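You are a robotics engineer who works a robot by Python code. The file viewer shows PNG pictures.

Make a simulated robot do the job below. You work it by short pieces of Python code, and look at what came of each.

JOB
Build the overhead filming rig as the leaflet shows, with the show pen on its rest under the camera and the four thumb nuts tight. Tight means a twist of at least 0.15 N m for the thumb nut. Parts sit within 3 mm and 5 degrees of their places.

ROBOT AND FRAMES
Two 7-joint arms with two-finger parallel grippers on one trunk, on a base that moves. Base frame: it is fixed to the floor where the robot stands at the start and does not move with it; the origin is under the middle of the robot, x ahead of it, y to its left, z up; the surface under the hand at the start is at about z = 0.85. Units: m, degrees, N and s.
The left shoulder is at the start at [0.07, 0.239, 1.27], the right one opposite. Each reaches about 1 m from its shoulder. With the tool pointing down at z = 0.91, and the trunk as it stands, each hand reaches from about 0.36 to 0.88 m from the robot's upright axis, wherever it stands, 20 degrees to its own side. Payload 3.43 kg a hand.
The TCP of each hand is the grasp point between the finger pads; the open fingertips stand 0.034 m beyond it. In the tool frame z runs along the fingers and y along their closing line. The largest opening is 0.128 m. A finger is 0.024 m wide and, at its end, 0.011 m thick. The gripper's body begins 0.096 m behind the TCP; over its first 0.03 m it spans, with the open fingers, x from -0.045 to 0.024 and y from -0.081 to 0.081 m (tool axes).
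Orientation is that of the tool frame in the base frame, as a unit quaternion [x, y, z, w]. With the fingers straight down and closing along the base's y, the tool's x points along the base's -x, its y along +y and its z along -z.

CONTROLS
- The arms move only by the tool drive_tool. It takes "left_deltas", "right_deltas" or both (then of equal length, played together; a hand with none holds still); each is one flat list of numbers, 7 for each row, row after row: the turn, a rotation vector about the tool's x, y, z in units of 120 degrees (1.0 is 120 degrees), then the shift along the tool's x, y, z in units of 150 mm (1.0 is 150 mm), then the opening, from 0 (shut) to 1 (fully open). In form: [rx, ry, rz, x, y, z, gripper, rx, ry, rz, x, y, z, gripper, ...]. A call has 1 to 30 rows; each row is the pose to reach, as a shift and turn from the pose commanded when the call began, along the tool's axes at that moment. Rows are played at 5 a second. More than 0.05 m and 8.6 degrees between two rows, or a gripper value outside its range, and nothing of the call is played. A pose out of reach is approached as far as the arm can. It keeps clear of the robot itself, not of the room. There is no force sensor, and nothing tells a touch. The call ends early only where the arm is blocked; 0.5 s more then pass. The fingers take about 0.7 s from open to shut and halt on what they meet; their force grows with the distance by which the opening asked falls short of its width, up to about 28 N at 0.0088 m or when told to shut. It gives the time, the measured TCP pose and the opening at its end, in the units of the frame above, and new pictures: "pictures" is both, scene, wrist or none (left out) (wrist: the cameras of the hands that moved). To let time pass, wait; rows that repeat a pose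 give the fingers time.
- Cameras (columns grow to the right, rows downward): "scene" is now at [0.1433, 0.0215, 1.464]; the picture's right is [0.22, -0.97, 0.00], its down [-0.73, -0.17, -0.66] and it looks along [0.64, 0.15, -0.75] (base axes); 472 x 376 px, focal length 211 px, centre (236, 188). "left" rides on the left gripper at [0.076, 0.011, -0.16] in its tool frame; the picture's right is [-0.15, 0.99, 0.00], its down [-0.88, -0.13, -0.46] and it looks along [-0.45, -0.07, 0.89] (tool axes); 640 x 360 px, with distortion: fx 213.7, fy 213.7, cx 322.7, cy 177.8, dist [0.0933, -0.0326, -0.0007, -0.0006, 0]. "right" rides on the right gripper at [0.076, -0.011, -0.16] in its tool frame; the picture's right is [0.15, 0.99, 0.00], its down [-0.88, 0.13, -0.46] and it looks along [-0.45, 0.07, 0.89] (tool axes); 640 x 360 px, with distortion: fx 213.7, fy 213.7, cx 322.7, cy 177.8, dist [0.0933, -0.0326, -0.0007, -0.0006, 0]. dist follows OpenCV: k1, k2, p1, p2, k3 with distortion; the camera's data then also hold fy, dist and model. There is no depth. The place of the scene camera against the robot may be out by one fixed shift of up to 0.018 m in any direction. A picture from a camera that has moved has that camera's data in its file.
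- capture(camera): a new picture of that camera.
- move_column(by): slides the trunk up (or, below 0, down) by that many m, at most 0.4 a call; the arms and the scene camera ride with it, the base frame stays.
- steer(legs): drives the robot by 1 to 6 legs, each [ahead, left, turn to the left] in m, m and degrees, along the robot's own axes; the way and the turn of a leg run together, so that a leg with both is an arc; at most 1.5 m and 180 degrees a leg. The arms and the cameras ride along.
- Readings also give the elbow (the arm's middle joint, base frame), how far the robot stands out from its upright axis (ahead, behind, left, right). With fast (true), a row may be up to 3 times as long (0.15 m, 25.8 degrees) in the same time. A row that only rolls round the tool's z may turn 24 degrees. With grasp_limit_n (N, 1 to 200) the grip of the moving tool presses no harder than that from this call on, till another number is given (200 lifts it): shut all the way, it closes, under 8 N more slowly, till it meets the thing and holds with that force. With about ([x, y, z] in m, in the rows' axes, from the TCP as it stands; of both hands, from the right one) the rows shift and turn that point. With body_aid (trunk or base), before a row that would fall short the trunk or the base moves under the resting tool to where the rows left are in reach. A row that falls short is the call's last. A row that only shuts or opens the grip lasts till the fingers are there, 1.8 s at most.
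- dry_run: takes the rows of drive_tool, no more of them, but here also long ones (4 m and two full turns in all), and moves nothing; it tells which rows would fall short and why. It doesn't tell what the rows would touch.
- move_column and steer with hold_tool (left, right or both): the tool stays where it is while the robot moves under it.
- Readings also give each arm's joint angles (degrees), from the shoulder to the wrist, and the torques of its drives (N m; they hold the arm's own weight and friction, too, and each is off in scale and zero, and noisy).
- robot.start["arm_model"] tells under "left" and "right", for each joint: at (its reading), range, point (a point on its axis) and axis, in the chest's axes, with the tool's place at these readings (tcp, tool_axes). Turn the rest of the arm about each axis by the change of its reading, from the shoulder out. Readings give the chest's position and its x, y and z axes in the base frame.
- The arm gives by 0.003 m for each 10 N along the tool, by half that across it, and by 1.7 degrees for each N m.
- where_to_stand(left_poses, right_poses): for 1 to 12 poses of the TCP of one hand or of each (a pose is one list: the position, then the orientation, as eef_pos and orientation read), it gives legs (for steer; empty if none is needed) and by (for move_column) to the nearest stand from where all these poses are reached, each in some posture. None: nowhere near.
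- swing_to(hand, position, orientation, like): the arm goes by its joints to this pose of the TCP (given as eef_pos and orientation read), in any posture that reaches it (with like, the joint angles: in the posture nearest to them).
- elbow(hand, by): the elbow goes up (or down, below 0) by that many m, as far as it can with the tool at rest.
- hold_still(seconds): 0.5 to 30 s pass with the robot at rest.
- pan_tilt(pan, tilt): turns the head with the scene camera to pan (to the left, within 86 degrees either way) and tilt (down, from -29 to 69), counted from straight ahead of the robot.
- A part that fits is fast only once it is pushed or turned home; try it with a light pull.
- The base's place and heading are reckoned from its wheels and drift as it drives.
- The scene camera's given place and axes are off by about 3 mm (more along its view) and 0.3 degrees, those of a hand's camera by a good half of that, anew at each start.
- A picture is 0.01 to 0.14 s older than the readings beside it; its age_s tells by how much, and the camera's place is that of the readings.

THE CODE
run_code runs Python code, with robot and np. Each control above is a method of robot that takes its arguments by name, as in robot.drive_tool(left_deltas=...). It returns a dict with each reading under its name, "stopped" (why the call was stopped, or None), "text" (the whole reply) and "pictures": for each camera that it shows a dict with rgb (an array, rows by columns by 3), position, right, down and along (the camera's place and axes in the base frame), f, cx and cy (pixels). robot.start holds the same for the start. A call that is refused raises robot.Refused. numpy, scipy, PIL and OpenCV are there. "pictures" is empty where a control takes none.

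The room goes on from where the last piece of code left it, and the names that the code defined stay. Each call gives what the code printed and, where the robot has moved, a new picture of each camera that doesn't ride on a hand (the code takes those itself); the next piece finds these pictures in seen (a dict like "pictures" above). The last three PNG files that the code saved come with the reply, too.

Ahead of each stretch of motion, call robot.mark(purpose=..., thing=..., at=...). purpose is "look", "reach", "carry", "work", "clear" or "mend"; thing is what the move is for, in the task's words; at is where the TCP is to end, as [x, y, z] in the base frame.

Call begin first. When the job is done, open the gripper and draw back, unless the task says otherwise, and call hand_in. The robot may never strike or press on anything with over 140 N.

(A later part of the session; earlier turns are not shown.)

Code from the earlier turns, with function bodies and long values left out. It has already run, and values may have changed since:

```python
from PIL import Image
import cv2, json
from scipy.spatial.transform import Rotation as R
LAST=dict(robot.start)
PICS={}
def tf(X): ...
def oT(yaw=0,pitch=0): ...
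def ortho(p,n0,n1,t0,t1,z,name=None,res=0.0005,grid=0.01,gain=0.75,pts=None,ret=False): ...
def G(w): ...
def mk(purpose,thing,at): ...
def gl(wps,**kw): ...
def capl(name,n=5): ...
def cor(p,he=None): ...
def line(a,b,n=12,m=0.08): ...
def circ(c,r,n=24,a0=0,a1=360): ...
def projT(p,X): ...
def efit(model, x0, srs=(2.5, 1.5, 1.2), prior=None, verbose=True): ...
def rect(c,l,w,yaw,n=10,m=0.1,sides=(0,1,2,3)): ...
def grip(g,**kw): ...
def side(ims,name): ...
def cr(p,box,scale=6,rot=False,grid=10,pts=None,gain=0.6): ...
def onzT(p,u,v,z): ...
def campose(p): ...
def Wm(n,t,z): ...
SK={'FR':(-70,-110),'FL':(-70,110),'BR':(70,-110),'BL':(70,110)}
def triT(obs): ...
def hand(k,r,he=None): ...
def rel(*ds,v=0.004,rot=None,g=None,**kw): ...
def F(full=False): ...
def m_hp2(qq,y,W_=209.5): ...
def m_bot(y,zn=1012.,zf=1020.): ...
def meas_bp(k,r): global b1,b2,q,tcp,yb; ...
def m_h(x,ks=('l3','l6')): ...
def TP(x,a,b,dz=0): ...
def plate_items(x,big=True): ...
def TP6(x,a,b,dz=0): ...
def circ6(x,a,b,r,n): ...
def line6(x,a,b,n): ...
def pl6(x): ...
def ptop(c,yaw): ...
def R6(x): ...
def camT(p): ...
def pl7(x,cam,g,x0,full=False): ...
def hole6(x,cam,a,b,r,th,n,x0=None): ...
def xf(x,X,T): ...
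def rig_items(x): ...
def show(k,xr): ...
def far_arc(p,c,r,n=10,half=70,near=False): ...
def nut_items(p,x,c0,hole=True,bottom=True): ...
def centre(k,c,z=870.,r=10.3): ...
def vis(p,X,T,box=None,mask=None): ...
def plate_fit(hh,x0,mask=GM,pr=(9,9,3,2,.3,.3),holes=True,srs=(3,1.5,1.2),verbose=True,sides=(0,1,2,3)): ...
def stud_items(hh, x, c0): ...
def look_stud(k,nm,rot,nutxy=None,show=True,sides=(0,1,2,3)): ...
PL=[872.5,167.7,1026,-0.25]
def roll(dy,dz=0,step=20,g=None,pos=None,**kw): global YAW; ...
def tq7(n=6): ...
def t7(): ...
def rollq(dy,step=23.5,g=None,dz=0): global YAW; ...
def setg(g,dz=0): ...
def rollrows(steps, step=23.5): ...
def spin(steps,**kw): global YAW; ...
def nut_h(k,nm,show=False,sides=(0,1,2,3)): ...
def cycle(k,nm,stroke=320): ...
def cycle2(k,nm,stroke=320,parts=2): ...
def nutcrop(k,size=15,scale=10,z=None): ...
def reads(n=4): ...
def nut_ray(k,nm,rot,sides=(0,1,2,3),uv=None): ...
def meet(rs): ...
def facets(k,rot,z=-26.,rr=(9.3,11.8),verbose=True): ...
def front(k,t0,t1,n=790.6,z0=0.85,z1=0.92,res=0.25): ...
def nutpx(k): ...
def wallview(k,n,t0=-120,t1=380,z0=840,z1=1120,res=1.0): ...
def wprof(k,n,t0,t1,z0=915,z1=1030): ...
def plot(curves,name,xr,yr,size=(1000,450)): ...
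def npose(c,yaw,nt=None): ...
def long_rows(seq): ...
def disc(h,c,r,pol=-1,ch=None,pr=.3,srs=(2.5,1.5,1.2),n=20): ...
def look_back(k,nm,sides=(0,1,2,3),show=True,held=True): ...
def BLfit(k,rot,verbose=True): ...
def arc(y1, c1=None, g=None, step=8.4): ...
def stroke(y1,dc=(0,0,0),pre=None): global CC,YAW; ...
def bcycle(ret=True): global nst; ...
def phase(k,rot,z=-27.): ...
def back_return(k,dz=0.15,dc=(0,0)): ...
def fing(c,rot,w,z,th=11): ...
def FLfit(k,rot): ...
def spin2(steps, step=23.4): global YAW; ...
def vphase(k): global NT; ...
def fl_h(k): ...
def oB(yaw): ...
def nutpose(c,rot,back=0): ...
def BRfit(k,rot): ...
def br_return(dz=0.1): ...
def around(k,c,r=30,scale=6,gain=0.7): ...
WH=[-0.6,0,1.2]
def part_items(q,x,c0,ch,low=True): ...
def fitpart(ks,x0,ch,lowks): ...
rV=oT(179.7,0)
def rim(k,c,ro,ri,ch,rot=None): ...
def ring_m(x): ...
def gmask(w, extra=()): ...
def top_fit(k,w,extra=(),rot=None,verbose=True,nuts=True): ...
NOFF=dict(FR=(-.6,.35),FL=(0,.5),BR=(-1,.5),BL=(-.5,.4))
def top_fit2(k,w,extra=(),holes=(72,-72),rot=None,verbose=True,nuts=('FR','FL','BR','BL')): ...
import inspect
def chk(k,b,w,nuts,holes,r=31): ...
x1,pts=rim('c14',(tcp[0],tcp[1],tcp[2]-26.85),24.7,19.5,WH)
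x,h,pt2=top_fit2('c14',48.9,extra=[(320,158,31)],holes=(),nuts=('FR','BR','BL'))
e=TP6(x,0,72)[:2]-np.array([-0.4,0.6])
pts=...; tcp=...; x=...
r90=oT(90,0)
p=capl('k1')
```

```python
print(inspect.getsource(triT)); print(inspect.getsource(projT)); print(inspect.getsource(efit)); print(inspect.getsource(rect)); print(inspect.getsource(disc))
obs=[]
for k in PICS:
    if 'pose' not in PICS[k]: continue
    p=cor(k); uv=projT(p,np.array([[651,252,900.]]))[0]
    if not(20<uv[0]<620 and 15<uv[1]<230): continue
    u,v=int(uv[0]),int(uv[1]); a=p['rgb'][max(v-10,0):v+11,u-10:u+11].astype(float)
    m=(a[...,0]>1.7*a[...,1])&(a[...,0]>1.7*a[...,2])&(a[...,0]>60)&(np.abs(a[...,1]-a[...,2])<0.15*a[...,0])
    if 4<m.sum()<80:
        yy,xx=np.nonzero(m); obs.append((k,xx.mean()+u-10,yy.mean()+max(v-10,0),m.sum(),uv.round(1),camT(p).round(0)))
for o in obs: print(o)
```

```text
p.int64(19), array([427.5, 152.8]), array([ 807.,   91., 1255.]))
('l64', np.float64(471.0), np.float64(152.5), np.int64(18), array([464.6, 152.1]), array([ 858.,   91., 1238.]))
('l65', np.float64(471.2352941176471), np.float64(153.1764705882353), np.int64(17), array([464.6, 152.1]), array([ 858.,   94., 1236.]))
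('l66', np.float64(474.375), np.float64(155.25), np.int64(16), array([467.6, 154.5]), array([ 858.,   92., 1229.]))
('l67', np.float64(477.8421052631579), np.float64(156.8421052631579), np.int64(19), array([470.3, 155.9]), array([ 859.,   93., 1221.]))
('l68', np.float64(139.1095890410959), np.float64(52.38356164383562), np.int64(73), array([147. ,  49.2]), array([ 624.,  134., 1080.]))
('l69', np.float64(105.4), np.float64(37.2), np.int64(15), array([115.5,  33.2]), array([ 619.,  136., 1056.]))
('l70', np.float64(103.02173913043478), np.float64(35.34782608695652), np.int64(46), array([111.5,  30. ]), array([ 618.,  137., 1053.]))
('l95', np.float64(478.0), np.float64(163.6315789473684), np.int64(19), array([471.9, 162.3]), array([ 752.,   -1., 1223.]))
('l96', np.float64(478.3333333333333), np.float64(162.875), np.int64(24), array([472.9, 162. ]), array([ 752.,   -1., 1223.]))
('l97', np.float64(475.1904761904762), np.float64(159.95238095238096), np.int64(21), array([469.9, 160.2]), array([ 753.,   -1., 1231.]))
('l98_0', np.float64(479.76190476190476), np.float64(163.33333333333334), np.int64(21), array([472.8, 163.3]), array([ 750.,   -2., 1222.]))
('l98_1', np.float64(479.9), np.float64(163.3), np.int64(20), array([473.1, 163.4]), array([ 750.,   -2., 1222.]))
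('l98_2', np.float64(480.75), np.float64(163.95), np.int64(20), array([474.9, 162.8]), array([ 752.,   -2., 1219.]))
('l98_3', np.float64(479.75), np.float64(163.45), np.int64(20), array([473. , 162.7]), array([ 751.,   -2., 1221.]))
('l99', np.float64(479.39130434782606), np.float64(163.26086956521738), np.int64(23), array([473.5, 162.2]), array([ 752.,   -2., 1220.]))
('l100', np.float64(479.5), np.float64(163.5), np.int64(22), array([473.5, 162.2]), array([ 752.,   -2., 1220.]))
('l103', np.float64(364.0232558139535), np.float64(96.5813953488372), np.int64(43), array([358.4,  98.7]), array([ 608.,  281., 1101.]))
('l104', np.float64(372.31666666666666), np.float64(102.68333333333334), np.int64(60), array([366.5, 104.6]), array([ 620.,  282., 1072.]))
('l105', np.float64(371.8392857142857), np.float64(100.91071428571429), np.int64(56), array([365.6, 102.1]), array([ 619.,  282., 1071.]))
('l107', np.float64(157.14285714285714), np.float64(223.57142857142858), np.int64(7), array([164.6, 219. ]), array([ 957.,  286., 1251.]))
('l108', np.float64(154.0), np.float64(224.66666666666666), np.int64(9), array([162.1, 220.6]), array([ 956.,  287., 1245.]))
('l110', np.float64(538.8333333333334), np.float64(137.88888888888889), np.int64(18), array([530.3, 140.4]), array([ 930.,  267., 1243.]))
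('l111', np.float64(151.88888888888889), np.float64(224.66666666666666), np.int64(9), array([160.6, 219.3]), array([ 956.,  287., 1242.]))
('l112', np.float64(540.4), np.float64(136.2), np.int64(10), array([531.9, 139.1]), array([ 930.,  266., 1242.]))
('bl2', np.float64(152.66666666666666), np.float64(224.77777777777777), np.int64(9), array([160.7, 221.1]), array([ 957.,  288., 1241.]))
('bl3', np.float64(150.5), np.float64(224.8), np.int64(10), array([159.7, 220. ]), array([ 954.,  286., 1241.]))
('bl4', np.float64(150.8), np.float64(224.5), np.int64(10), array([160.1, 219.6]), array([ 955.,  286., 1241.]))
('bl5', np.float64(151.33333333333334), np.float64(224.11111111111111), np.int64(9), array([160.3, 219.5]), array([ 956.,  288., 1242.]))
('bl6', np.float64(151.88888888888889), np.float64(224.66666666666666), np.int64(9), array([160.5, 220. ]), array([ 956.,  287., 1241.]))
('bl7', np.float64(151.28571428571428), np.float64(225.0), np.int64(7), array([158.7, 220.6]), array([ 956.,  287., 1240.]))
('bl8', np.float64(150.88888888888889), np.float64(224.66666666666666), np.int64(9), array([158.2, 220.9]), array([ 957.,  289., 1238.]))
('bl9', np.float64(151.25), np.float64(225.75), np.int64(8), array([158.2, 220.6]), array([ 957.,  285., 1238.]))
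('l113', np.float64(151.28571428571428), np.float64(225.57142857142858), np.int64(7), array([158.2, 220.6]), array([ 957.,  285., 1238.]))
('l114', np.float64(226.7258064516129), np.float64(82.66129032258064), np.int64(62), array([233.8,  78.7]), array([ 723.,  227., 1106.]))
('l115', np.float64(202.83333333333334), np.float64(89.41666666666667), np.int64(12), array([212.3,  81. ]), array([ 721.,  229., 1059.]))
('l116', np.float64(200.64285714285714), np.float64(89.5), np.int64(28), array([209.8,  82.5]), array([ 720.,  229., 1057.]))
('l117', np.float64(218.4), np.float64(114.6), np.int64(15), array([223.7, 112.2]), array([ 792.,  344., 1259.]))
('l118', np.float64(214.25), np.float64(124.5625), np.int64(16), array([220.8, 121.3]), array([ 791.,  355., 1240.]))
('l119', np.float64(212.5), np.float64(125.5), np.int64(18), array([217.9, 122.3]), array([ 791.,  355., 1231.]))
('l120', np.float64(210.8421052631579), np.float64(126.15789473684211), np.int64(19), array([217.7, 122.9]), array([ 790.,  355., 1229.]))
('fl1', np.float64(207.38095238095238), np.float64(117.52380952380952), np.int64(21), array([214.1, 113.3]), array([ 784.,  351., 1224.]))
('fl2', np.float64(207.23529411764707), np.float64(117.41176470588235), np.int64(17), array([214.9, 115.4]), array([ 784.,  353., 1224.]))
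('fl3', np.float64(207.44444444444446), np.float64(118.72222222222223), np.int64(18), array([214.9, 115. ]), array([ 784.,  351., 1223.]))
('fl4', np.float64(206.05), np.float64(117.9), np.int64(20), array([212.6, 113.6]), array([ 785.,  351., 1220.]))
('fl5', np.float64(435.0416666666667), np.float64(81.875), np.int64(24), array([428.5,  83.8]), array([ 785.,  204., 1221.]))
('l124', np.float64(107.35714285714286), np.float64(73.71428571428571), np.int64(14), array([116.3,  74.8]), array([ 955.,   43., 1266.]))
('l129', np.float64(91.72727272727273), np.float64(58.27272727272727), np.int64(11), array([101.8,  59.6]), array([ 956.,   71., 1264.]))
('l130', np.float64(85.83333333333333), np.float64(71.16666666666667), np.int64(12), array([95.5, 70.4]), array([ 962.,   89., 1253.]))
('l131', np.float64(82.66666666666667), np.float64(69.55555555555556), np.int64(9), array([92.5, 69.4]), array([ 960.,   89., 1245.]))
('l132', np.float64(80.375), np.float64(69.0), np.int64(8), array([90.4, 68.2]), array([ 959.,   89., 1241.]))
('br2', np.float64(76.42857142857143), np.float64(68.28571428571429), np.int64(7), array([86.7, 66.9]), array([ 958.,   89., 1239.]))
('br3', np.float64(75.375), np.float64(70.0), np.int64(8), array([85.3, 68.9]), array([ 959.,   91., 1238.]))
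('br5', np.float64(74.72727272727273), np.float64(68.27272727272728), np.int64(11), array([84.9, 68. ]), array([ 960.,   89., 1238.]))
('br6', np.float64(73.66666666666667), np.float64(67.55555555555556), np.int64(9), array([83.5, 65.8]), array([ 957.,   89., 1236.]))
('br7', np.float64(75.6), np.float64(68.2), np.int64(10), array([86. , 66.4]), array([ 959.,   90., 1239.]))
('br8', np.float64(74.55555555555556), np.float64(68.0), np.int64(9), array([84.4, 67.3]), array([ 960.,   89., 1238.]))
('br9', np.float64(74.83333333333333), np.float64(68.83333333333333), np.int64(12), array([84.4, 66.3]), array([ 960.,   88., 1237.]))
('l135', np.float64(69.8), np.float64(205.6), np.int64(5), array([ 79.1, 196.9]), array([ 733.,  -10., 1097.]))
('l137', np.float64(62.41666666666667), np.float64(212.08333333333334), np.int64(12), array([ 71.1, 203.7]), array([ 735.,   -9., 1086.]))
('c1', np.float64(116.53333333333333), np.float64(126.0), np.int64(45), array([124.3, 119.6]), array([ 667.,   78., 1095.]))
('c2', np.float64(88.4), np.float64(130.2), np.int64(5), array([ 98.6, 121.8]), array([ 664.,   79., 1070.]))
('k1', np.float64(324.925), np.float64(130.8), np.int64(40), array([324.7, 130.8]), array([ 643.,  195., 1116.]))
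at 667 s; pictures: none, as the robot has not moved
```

```python
from scipy.optimize import least_squares
sel=[o for o in obs if o[0] in('k1','l104','l105','l103','l114','c1','l68','l120','fl5','l95','l66','l132')]
f=lambda X: np.concatenate([projT(cor(o[0]),X[None])[0]-np.array(o[1:3]) for o in sel])
s=least_squares(f,np.array([651,252,900.]),loss='soft_l1'); print(s.x, f(s.x).round(1))
side([cr('l114',(170,30,300,150),6),cr('l104',(310,30,440,160),6)],'a')
side([cr('c1',(20,70,180,190),6),cr('l68',(70,0,200,120),6)],'b')
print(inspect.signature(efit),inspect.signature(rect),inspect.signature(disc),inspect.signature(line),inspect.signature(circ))
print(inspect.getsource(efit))
```

```text
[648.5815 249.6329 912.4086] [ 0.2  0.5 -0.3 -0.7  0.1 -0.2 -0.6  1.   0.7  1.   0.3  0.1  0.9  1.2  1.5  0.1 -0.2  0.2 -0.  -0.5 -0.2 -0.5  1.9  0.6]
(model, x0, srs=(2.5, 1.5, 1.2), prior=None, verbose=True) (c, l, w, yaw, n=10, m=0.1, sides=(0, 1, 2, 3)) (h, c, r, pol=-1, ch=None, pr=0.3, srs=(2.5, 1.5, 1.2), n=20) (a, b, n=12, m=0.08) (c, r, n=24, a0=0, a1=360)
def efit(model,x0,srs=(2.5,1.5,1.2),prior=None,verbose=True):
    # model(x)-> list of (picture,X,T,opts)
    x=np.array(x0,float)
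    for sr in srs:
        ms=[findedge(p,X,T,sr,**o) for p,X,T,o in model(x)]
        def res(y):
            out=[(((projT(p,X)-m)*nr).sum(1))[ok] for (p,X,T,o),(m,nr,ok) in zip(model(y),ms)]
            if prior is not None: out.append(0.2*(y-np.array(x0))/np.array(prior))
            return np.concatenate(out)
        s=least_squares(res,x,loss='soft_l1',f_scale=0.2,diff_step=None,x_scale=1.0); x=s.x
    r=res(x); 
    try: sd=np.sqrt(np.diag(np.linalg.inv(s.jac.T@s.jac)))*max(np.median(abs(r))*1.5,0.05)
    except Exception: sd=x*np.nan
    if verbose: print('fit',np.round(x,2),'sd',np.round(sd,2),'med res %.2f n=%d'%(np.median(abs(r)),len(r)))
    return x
at 667 s; pictures: a.png, b.png
```

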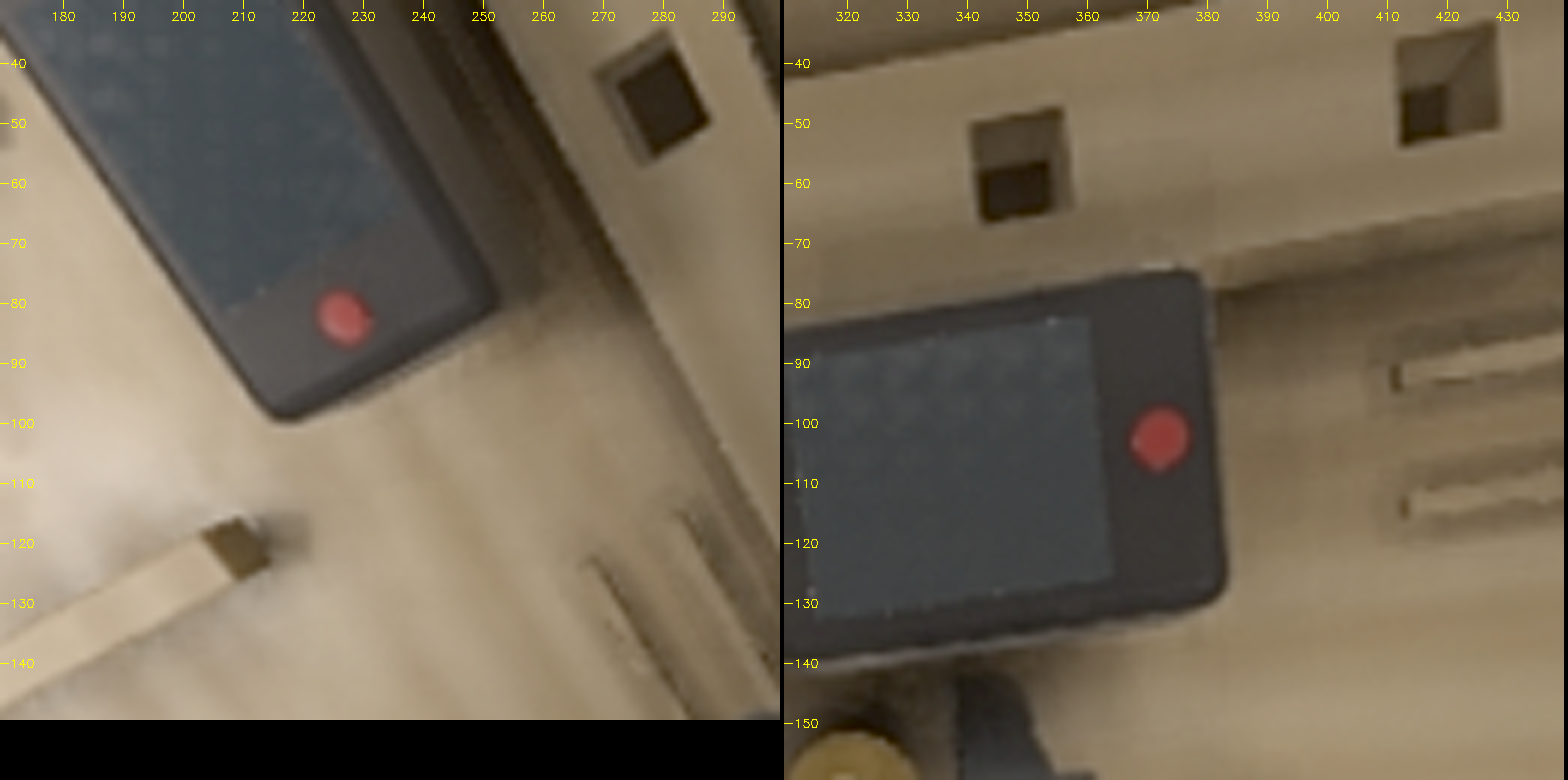

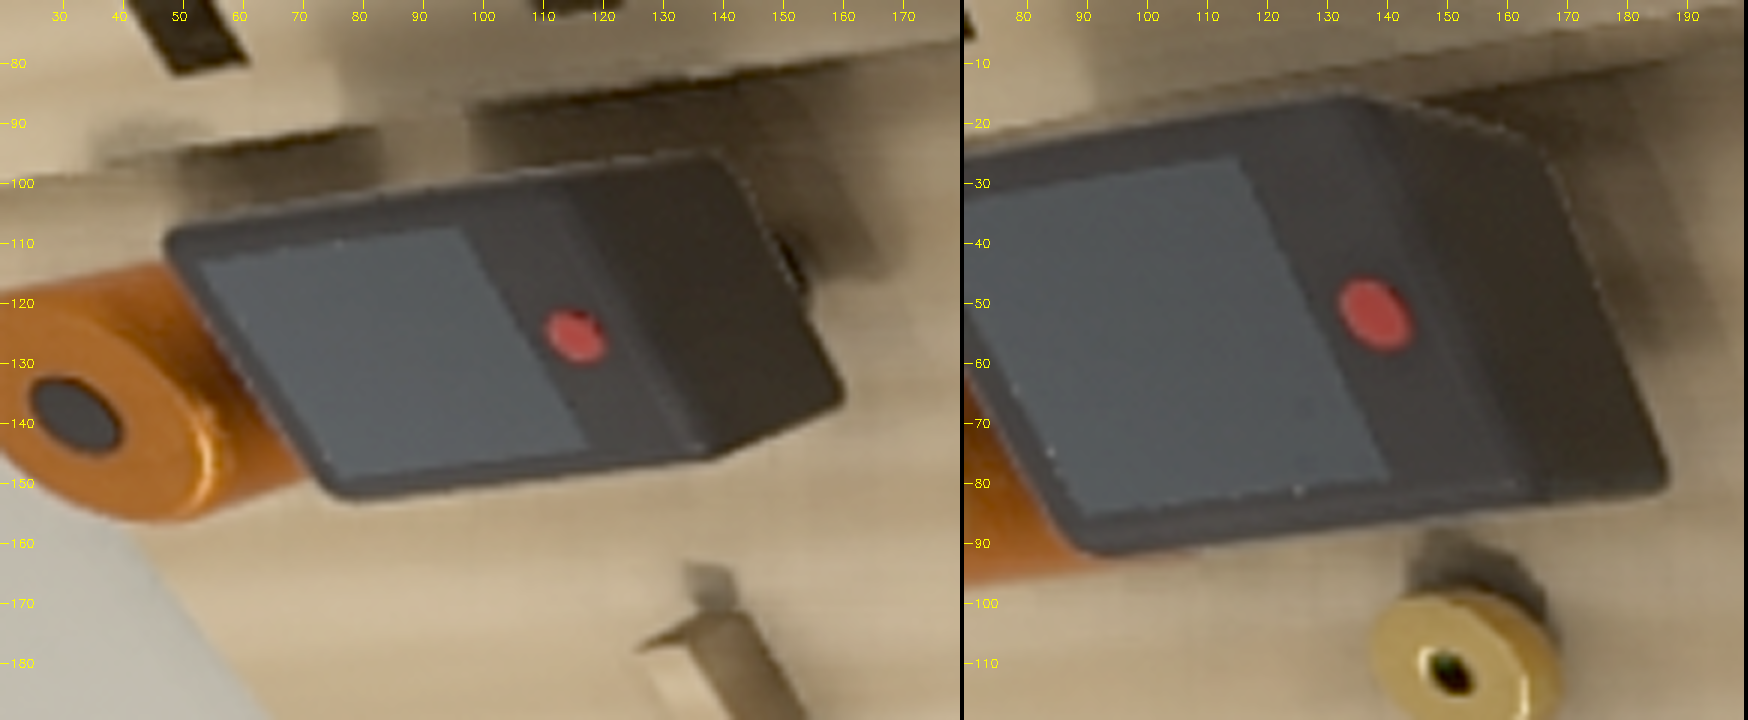

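```python
def tri(obs,X0):
    f=lambda X: np.concatenate([projT(cor(k),X[None])[0]-np.array(uv) for k,uv in obs])
    s=least_squares(f,np.array(X0,float),loss='soft_l1'); print(s.x.round(1), f(s.x).round(1)); return s.x
# lamp dots
def dots(X0,rad=14):
    out=[]
    for k in PICS:
        if 'pose' not in PICS[k]: continue
        p=cor(k); uv=projT(p,np.array([X0],float))[0]
        if not(25<uv[0]<615 and 20<uv[1]<225): continue
        d=np.linalg.norm(camT(p)-np.array(X0))
        if d>330: continue
        u,v=int(uv[0]),int(uv[1]); a=p['rgb'][v-20:v+21,u-20:u+21].astype(float)
        org=(a[...,0]>1.35*a[...,1])&(a[...,0]>2.2*a[...,2])
        n,lab,st,ce=cv2.connectedComponentsWithStats((~org).astype(np.uint8),connectivity=4)
        for i in range(1,n):
            x,y,w,h,A=st[i]
            if x>0 and y>0 and x+w<41 and y+h<41 and A>20: out.append((k,(ce[i][0]+u-20,ce[i][1]+v-20)))
    return out
o1=dots((648,331,908)); print([o[0] for o in o1]); L1=tri(o1,(648,331,908))
o2=dots((729,181,908)); print([o[0] for o in o2]); L2=tri(o2,(729,181,908))
# screen corners
c_a=tri([('c1',(96.3,107.3)),('l68',(114.5,25.7)),('l104',(360,82.3)),('l114',(236.3,65.3)),('k1',(310.6,139.5))],(665,256,911))
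c_b=tri([('c1',(117.5,144)),('l68',(140.3,79)),('l104',(364.3,125.3)),('l114',(207,81.3)),('k1',(340.5,137))],(635,256,911))
for k in['k1','c1','l104','l114']:
    pass
side([ortho(cor(k),0.615,0.685,0.225,0.355,0.911,res=0.0002,ret=True,gain=0.55) for k in ['k1','c1','l104']],'a')
```

```text
['l23', 'l24', 'l25', 'l31', 'l33', 'l35', 'l51', 'l68', 'l103', 'l104', 'l105', 'c1', 'k1']
[647.5 333.1 904.8] [ 0.2  0.9  0.  -0.1 -0.   0.4  0.5 -0.   1.4  0.5  1.1  0.4  0.3 -0.4 -0.9 -0.7  0.7  0.5  1.5  0.8  0.5  0.2  0.4  0.   1.6  0.5]
['l7', 'l8', 'l9', 'l10', 'l11', 'l15', 'l16', 'l17', 'l18', 'l19', 'l20', 'l21', 'l22', 'l34', 'pCa', 'pCb', 'pCc', 'l36', 'pDa', 'pDb', 'pDc', 'l60', 'l62', 'l78', 'l79', 'l80', 'l114', 'l115', 'l116', 'fl5', 'fl6', 'l121', 'l122', 'l123', 'l125', 'l126', 'l127', 'l128', 'l135', 'l136', 'l137', 'k1']
[729.5 181.3 904.9] [-0.3  0.8  1.5 -0.1  0.4  0.6 -0.4  1.   0.2 -0.7  1.   0.8  0.6 -1.2  2.4 -1.8  2.7  0.7  1.7 -1.2 -1.  -0.1 -0.6  0.6 -1.3  0.7  1.2  0.4 -0.
  1.4  1.4 -1.   1.4 -1.1  0.9  1.3  0.7  0.7  1.1  1.4  1.1  1.4  0.1  0.3  0.3 -0.9  0.7  0.2  1.6 -0.4  1.9 -0.9  1.1  1.8  2.6 -1.2  1.5  0.1
 -0.1 -0.1  0.9  0.6  0.4 -1.  -0.7  1.7 -0.   1.2  0.6  0.8  1.   0.4  1.  -0.1 -0.5  0.1  1.3 -0.7  0.6 -1.4  0.6  0.5  1.5 -0.2]
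[663.7 256.7 912.2] [-0.2  0.1  0.  -0.7  0.3  0.8  1.   0.1  2.   1.2]
[634.4 257.5 912. ] [ 0.3 -0.6 -0.5 -1.3 -0.3  0.8  0.1  1.   1.9  0.2]
at 667 s; pictures: a.png
```

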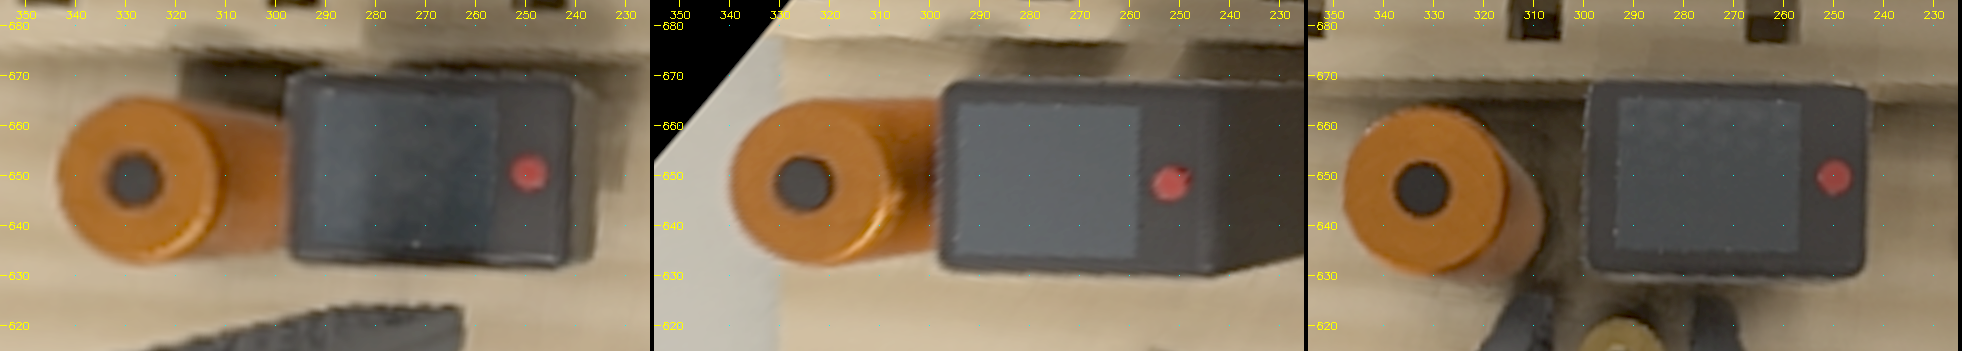

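```python
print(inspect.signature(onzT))
for k,uv in [('c1',(160.3,136)),('c1',(139.5,96)),('l68',(186.7,79)),('l68',(164,22))]:
    print(k,uv,[onzT(cor(k),*uv,z).round(1) if False else None for z in ()])
def onz(k,uv,z):
    p=cor(k); f=lambda X: projT(p,np.array([[X[0],X[1],z]]))[0]-np.array(uv)
    return least_squares(f,np.array([650,250.])).x.round(1)
for k,uv in [('c1',(160.3,136)),('c1',(139.5,96)),('l68',(186.7,79)),('l68',(164,22))]:
    print(k,[(z,onz(k,uv,z)) for z in (876,880,884,888)])
print('lens',onz('c1',(153,114),858.5), 'top corner',onz('c1',(137,146),911),onz('c1',(47,109),911))
# find views from the side where the lens shows
c=np.array([649.3,271,868.])
cand=[]
for k in PICS:
    if 'pose' not in PICS[k]: continue
    p=cor(k); uv=projT(p,c[None])[0]; d=camT(p)-c; el=np.degrees(np.arctan2(d[2],np.hypot(d[0],d[1])))
    if 25<uv[0]<615 and 20<uv[1]<215 and el<58: cand.append((k,round(el),round(np.linalg.norm(d)),round(np.degrees(np.arctan2(d[1],d[0]))),uv.round()))
print(cand)
```

```text
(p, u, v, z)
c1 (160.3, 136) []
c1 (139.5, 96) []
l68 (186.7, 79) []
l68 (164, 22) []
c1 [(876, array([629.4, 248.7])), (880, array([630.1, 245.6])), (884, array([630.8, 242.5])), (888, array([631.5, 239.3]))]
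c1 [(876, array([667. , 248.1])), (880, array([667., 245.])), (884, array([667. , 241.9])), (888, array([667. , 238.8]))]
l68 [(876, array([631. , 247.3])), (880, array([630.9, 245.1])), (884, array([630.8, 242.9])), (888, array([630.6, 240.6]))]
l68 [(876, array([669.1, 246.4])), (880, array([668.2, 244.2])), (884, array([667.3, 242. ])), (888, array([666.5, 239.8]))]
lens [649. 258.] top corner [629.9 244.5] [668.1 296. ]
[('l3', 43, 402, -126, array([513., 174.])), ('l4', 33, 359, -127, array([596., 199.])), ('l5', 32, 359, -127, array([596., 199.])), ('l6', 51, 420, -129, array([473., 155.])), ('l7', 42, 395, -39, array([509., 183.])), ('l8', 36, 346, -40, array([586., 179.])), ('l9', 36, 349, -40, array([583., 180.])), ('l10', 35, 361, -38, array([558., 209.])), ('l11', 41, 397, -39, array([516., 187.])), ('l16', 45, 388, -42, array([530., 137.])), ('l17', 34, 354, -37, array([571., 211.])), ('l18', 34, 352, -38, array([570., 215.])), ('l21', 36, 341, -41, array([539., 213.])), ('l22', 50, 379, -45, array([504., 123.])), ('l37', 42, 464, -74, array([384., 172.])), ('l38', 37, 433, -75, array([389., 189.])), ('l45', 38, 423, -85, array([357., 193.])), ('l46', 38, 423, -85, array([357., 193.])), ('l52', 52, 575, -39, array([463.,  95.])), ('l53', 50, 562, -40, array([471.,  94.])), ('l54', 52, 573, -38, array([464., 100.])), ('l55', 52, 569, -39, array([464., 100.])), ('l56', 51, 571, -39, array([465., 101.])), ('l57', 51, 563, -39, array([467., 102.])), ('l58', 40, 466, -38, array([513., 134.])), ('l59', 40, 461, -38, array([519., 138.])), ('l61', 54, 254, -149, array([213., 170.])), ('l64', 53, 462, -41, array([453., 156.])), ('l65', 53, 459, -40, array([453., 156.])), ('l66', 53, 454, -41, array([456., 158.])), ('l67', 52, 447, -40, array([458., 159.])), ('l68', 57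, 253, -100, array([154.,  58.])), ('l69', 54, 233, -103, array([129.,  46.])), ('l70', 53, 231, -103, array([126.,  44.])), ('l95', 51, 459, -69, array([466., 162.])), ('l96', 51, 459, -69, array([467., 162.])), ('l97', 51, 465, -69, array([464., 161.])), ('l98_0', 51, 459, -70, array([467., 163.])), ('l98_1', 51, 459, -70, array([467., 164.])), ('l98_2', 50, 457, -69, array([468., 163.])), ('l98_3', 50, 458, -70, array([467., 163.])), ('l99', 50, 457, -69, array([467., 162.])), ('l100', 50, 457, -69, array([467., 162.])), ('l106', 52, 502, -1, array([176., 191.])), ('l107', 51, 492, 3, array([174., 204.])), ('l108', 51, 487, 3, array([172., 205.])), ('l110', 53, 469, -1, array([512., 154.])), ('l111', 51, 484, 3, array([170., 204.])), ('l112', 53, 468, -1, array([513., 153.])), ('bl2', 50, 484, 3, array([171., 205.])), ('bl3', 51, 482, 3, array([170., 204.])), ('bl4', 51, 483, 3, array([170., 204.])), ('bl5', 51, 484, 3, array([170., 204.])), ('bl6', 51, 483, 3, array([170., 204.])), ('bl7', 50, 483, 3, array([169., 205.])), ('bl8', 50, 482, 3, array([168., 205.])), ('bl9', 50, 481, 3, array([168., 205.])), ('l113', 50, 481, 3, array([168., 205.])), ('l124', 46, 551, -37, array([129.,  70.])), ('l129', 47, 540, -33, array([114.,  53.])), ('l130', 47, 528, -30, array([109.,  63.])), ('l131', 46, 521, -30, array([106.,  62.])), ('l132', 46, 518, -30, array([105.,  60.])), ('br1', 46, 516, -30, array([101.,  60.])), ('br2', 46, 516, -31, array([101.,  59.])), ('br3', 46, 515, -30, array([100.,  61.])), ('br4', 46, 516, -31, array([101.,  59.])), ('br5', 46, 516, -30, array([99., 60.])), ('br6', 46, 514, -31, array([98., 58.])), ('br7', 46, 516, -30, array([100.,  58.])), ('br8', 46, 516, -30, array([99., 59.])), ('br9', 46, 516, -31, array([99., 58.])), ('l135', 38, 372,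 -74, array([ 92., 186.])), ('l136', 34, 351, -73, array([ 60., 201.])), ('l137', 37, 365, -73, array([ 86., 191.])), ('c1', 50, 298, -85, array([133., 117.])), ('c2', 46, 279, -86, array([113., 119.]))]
at 667 s; pictures: none, as the robot has not moved
```

```python
def cam_model(c,zt=912,yaw=-0.8):
    Rz=R.from_euler('z',yaw,degrees=True); P=[]
    for z in (0,-28):
        for a,b in [((19,-28),(19,28)),((19,28),(-19,28)),((-19,28),(-19,-28)),((-19,-28),(19,-28))]:
            for s in np.linspace(0,1,10): P.append([a[0]+(b[0]-a[0])*s,a[1]+(b[1]-a[1])*s,z])
    for a in np.linspace(0,2*np.pi,30): P.append([15*np.cos(a),15*np.sin(a),-53.5])
    return Rz.apply(P)+np.array([c[0],c[1],zt])
M=cam_model((649.3,270.8))
ims=[]
for k in ['l135','l136','l137','l17','l61','l4']:
    uv=projT(cor(k),M); c=uv.mean(0); ims.append(cr(k,(c[0]-45,c[1]-40,c[0]+45,c[1]+40),7,pts=uv,gain=0.5)[:560,:630])
ims=[np.pad(i,((0,560-i.shape[0]),(0,630-i.shape[1]),(0,0))) for i in ims]
Image.fromarray(np.vstack([np.hstack(ims[:3]),np.hstack(ims[3:])])).save('a.png')
```

```text
at 667 s; pictures: a.png
```

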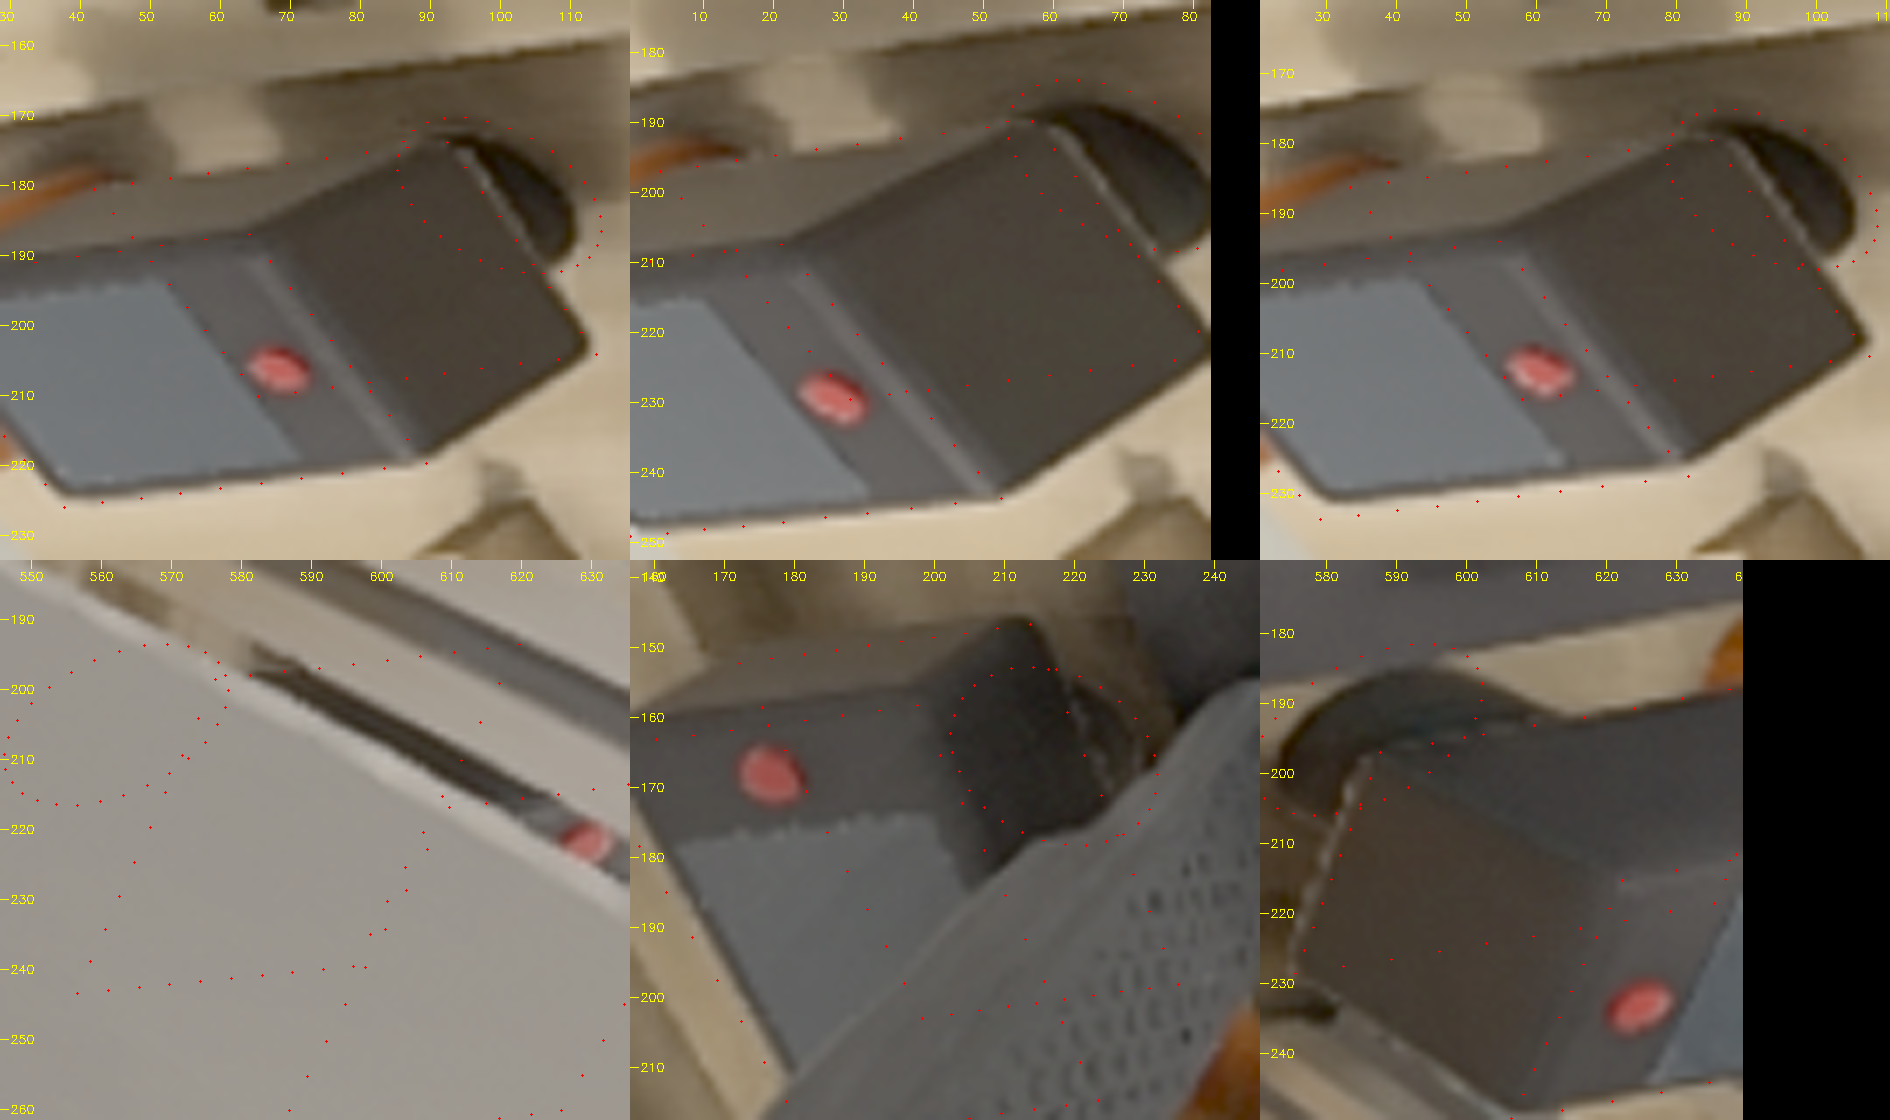

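```python
def camfit(k,x0,rot,verbose=True,zp=0.01):
    h=hand(k,rot)
    def m(x):
        Rz=R.from_euler('z',x[3],degrees=True); P=lambda a,b,dz=0:np.array(x[:3])+Rz.apply([a,b,dz]); w=x[4]; 
        it=[(h,*line(P(w,-14.4),P(w,21.6),10,0.12),dict(ch=[-1.5,0.3,1.5])),(h,*line(P(-w,-14.4),P(-w,21.6),10,0.12),dict(ch=[-1.5,0.3,1.5])),
            (h,*line(P(-w,-14.6),P(w,-14.6),10,0.12),dict(ch=[-1.5,0.3,1.5])),(h,*line(P(-w,21.8),P(w,21.8),10,0.12),dict(ch=[-1.5,0.3,1.5])),
            (h,*circ(P(0,-21.5,0.4),x[5],12),dict(ch=[1,-0.5,-0.5]))]
        return it
    x=efit(m,list(x0)+[15,3.5],srs=(2.5,1.5,1.2),prior=[9,9,zp,5,.5,.5],verbose=verbose)
    return x,np.concatenate([projT(h,i[1]) for i in m(x)])
p=cor('k1'); tcp=tf(campose(p)[0])*1000; print(tcp)
xk,pts=camfit('k1',[651.3-tcp[0],269.5-tcp[1],912-tcp[2],-0.8],r90)
side([cr(p,(290,105,365,190),10,pts=pts)],'a')
```

```text
[657.4005 270.3048 957.0825]
fit [ -6.92   0.02 -45.08  -1.71  15.06   2.66] sd [0.04 0.04 0.01 0.13 0.04 0.04] med res 0.09 n=55
at 667 s; pictures: a.png
```

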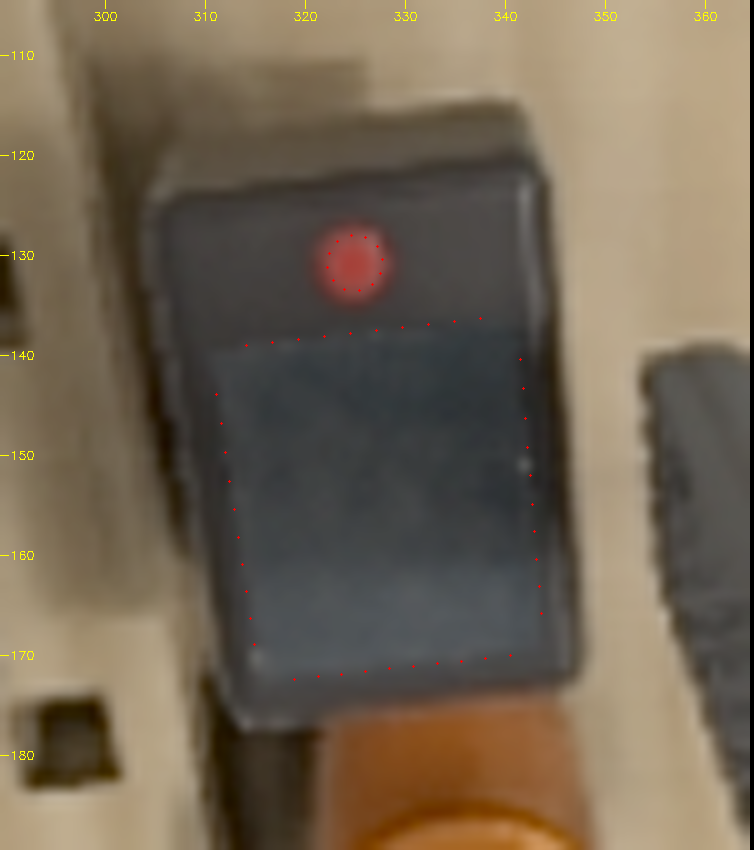

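```python
mk('reach','camera',Wm(647.5,272,925.5))
r89=oT(89,0)
gl([(Wm(647.5,272,950),r89,G(0.058)),(Wm(647.5,272,925.5),r89,G(0.052))],v=0.008,blend=0.005)
p=capl('k2'); tcp=tf(campose(p)[0])*1000; print(tcp)
xk,pts=camfit('k2',[0,0,912-tcp[2],-0.8],r89)
side([cr(p,(270,100,380,215),8,pts=pts)],'a')
```

```text
T pos [648.7 271.5 925.6] cmd [647.5 272.  925.5] rot err [-0.08 -0.09 -0.09] w 0.0525 J [59.0, 82.7, -105.6, 115.8, -118.8, 51.4, -18.1] tq [9.75, 11.31, 9.01, 1.28, -0.28, 0.24, 0.05] elbow [0.5441 0.5061 1.3839] chest z 1.436 t 669.0
[650.7906 272.3195 924.5865]
fit [ -0.7   -0.05 -12.59  -1.46  14.97   2.72] sd [0.04 0.05 0.01 0.14 0.04 0.05] med res 0.11 n=55
at 669 s; pictures: scene, a.png
```

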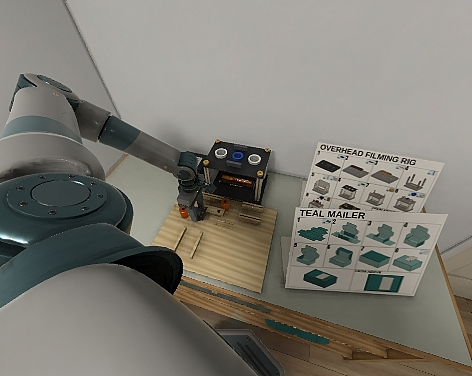

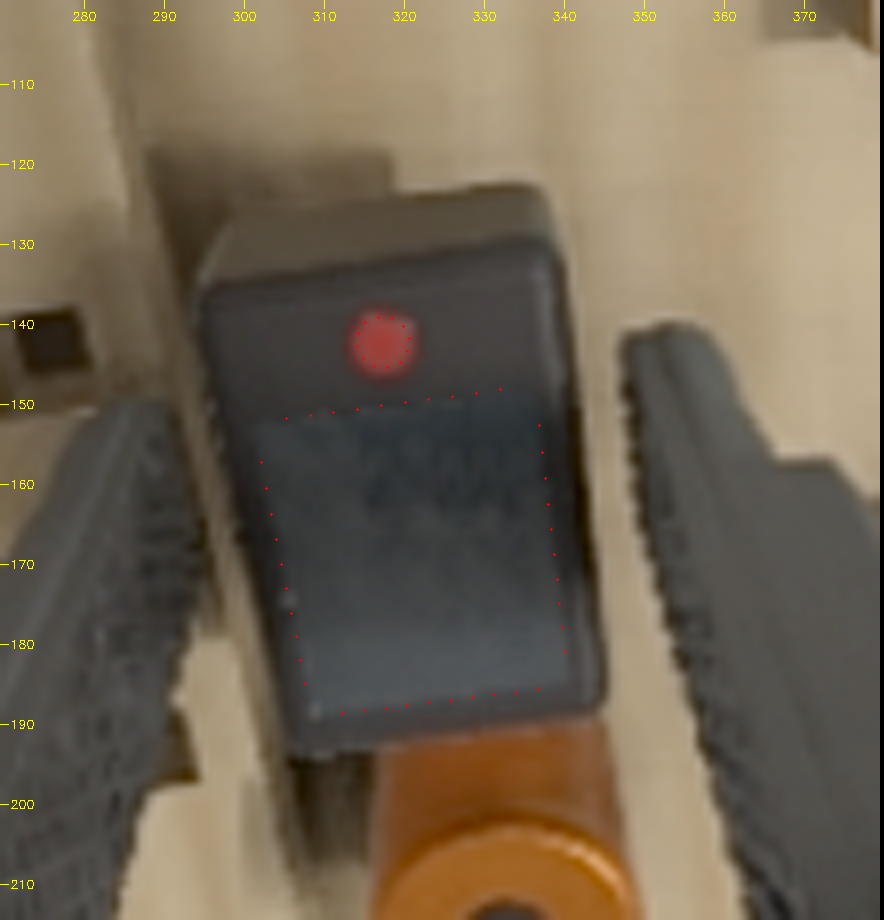

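```python
grip(0.0)
assert 0.033<LAST['left_grip_width']<0.042
mk('carry','camera',Wm(872,168,1078))
rK=oT(89.75,0)
gl([(Wm(647.5,271,975),r89,0.0),(Wm(680,245,1075),rK,0.0),(Wm(750,205,1130),rK,0.0),(Wm(864,168.5,1128),rK,0.0),(Wm(871.0,168.5,1107.5),rK,0.0)],v=0.035,blend=0.03)
p=capl('k3'); tcp=tf(campose(p)[0])*1000; print(tcp)
xk,pts=camfit('k3',[-0.5,0,-12.6,-0.3],rK)
side([cr(p,(150,0,500,250),5,pts=pts)],'a')
```

```text
T pos [649.1 271.  925.7] cmd [647.5 272.  925.5] rot err [ 0.    0.   -0.09] w 0.0392 J [59.0, 82.6, -105.5, 115.7, -118.6, 51.5, -18.2] tq [9.69, 11.17, 9.29, 0.75, -0.36, 0.21, 0.03] elbow [0.5469 0.5064 1.3838] chest z 1.436 t 670.1
T pos [ 871.8  168.8 1110. ] cmd [ 871.   168.5 1107.5] rot err [-0.15 -0.17 -0.36] w 0.0392 J [80.2, 67.0, -89.4, 89.4, -94.0, 81.2, -38.9] tq [21.12, 3.61, 12.95, -0.65, -0.27, 0.29, 0.0] elbow [0.6361 0.4096 1.3998] chest z 1.4334 t 674.2
[ 872.1784  167.6251 1110.4099]
fit [  0.47   0.01 -12.6   -0.8   14.94   2.75] sd [0.03 0.03 0.01 0.11 0.04 0.04] med res 0.09 n=57
at 674 s; pictures: scene, a.png
```

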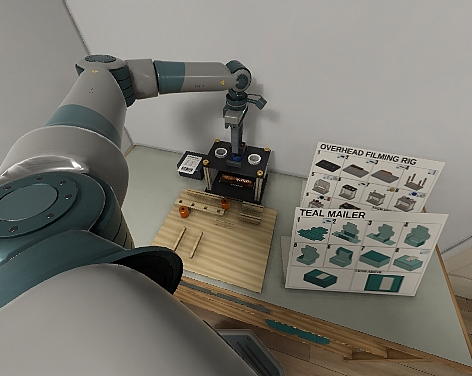

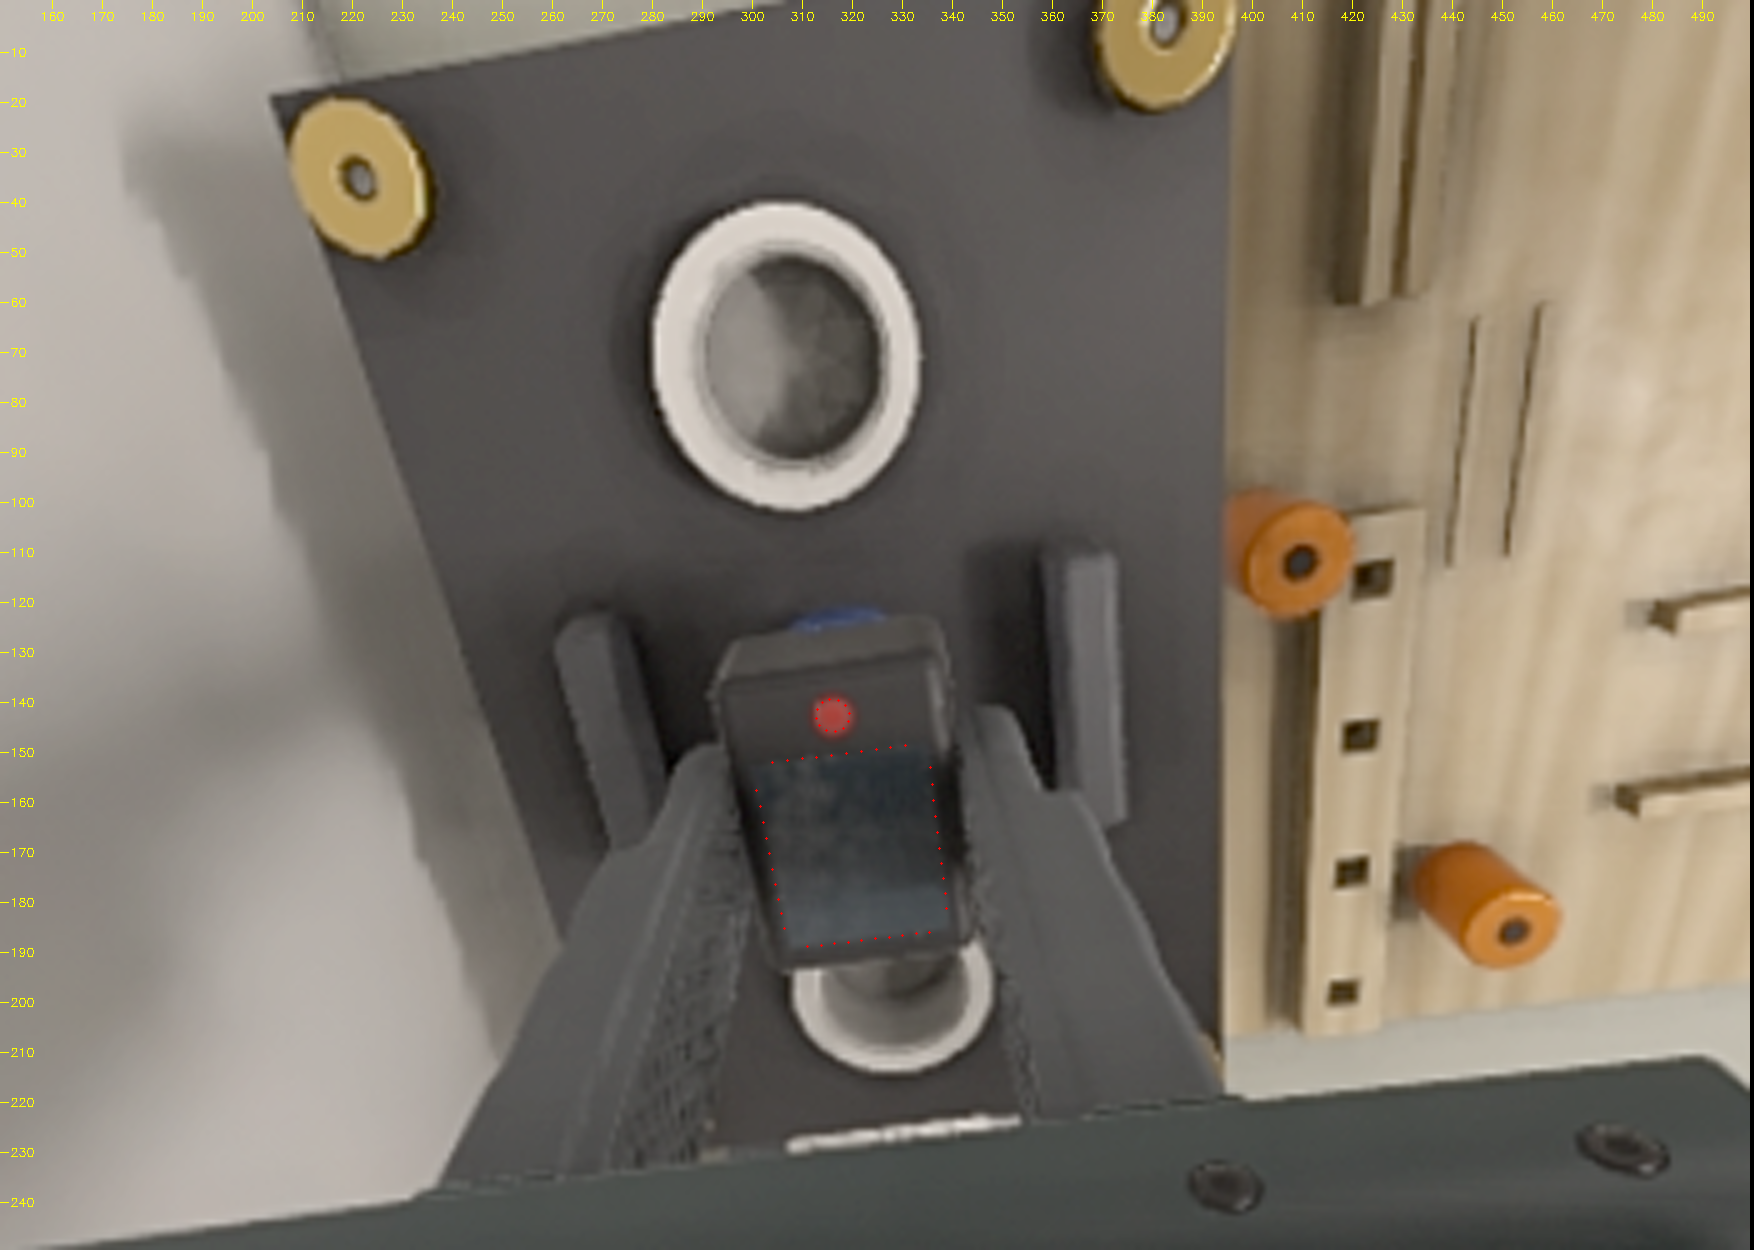

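```python
def top_fit3(k,rot,w,edges,nuts,cups=(),extra=(),verbose=True):
    p=cor(k); tcp=tf(campose(p)[0])*1000; h=hand(k,rot); re=tf(np.degrees((campose(p)[1]*rot.inv()).as_rotvec())); cam=camT(h)
    x0=np.array([PL[0]-tcp[0],PL[1]-tcp[1],PL[2]-tcp[2],-0.3-re[2],-re[0],-re[1]]); cb=R6(x0).inv().apply(cam-x0[:3]); mask=gmask(w,extra)
    def items(x):
        it=[]
        for e in edges:
            if e=='B': it.append((*line(TP6(x,85,-90,-5*(cb[0]>85)),TP6(x,85,90,-5*(cb[0]>85)),20,0.0),dict()))
            if e=='F': it.append((*line(TP6(x,-85,-90,-5*(cb[0]<-85)),TP6(x,-85,90,-5*(cb[0]<-85)),20,0.0),dict()))
            if e=='R': it.append((*line(TP6(x,-50,-125,-5*(cb[1]<-125)),TP6(x,50,-125,-5*(cb[1]<-125)),14,0.0),dict()))
            if e=='L': it.append((*line(TP6(x,-50,125,-5*(cb[1]>125)),TP6(x,50,125,-5*(cb[1]>125)),14,0.0),dict()))
        for nm in nuts:
            a,b=np.array(SK[nm])+NOFF[nm]; an=np.degrees(np.arctan2(b-cb[1],a-cb[0]))
            it.append((*xf(x,*circ((a,b,12),10.85,14,an-80,an+90)),dict(pol=-1,ch=[1,0.6,-1.6])))
            it.append((*xf(x,*circ((a,b,12),3.5,8)),dict(pol=1,ch=[1,0.6,-1.2])))
        for b in cups:
            an=np.degrees(np.arctan2(b-cb[1],-cb[0]))
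            it.append((*xf(x,*circ((0,b,12),24.65,12,an-80,an+90)),dict(pol=-1)))
        return it
    kk=[vis(h,X,T,mask=mask) for X,T,o in items(x0)]
    m=lambda x:[(h,X[q],T[q],o) for (X,T,o),q in zip(items(x),kk) if q.sum()>1]
    x=efit(m,x0,srs=(3,1.5,1.2),prior=(9,9,2,2,.1,.1),verbose=verbose)
    return x,h,np.concatenate([projT(h,i[1]) for i in m(x)])
x,h,pt2=top_fit3('k3',rK,39,'BFR',('BR','FR'),cups=(72,),extra=[(318,160,38)])
print('ring',TP6(x,0.4,-0.35,12),'cam',xk)
xc,pc=rim('k3',tcp+TP6(x,0,-72,12),24.65,19.6,WH); print(xc-np.r_[TP6(x,0,-72,12),0,0])
rp=projT(h,xf(x,*circ((0.4,-0.35,0),21.6,30))[0])
side([cr(p,(190,0,420,230),6,pts=np.r_[pt2,rp])],'a')
```

```text
fit [  1.12  -0.27 -83.56   0.08  -0.16   0.19] sd [0.11 0.07 0.16 0.05 0.11 0.18] med res 0.17 n=86
ring [  1.5649  -0.5857 -71.5642] cam [  0.4675   0.0145 -12.6006  -0.7988  14.9437   2.7516]
fit [  1.31 -71.19 -71.36  18.87  24.86] sd [0.18 0.28 0.02 0.15 0.35] med res 0.27 n=38
[ 0.0468  1.0462 -0.     18.8729 24.861 ]
at 674 s; pictures: a.png
```

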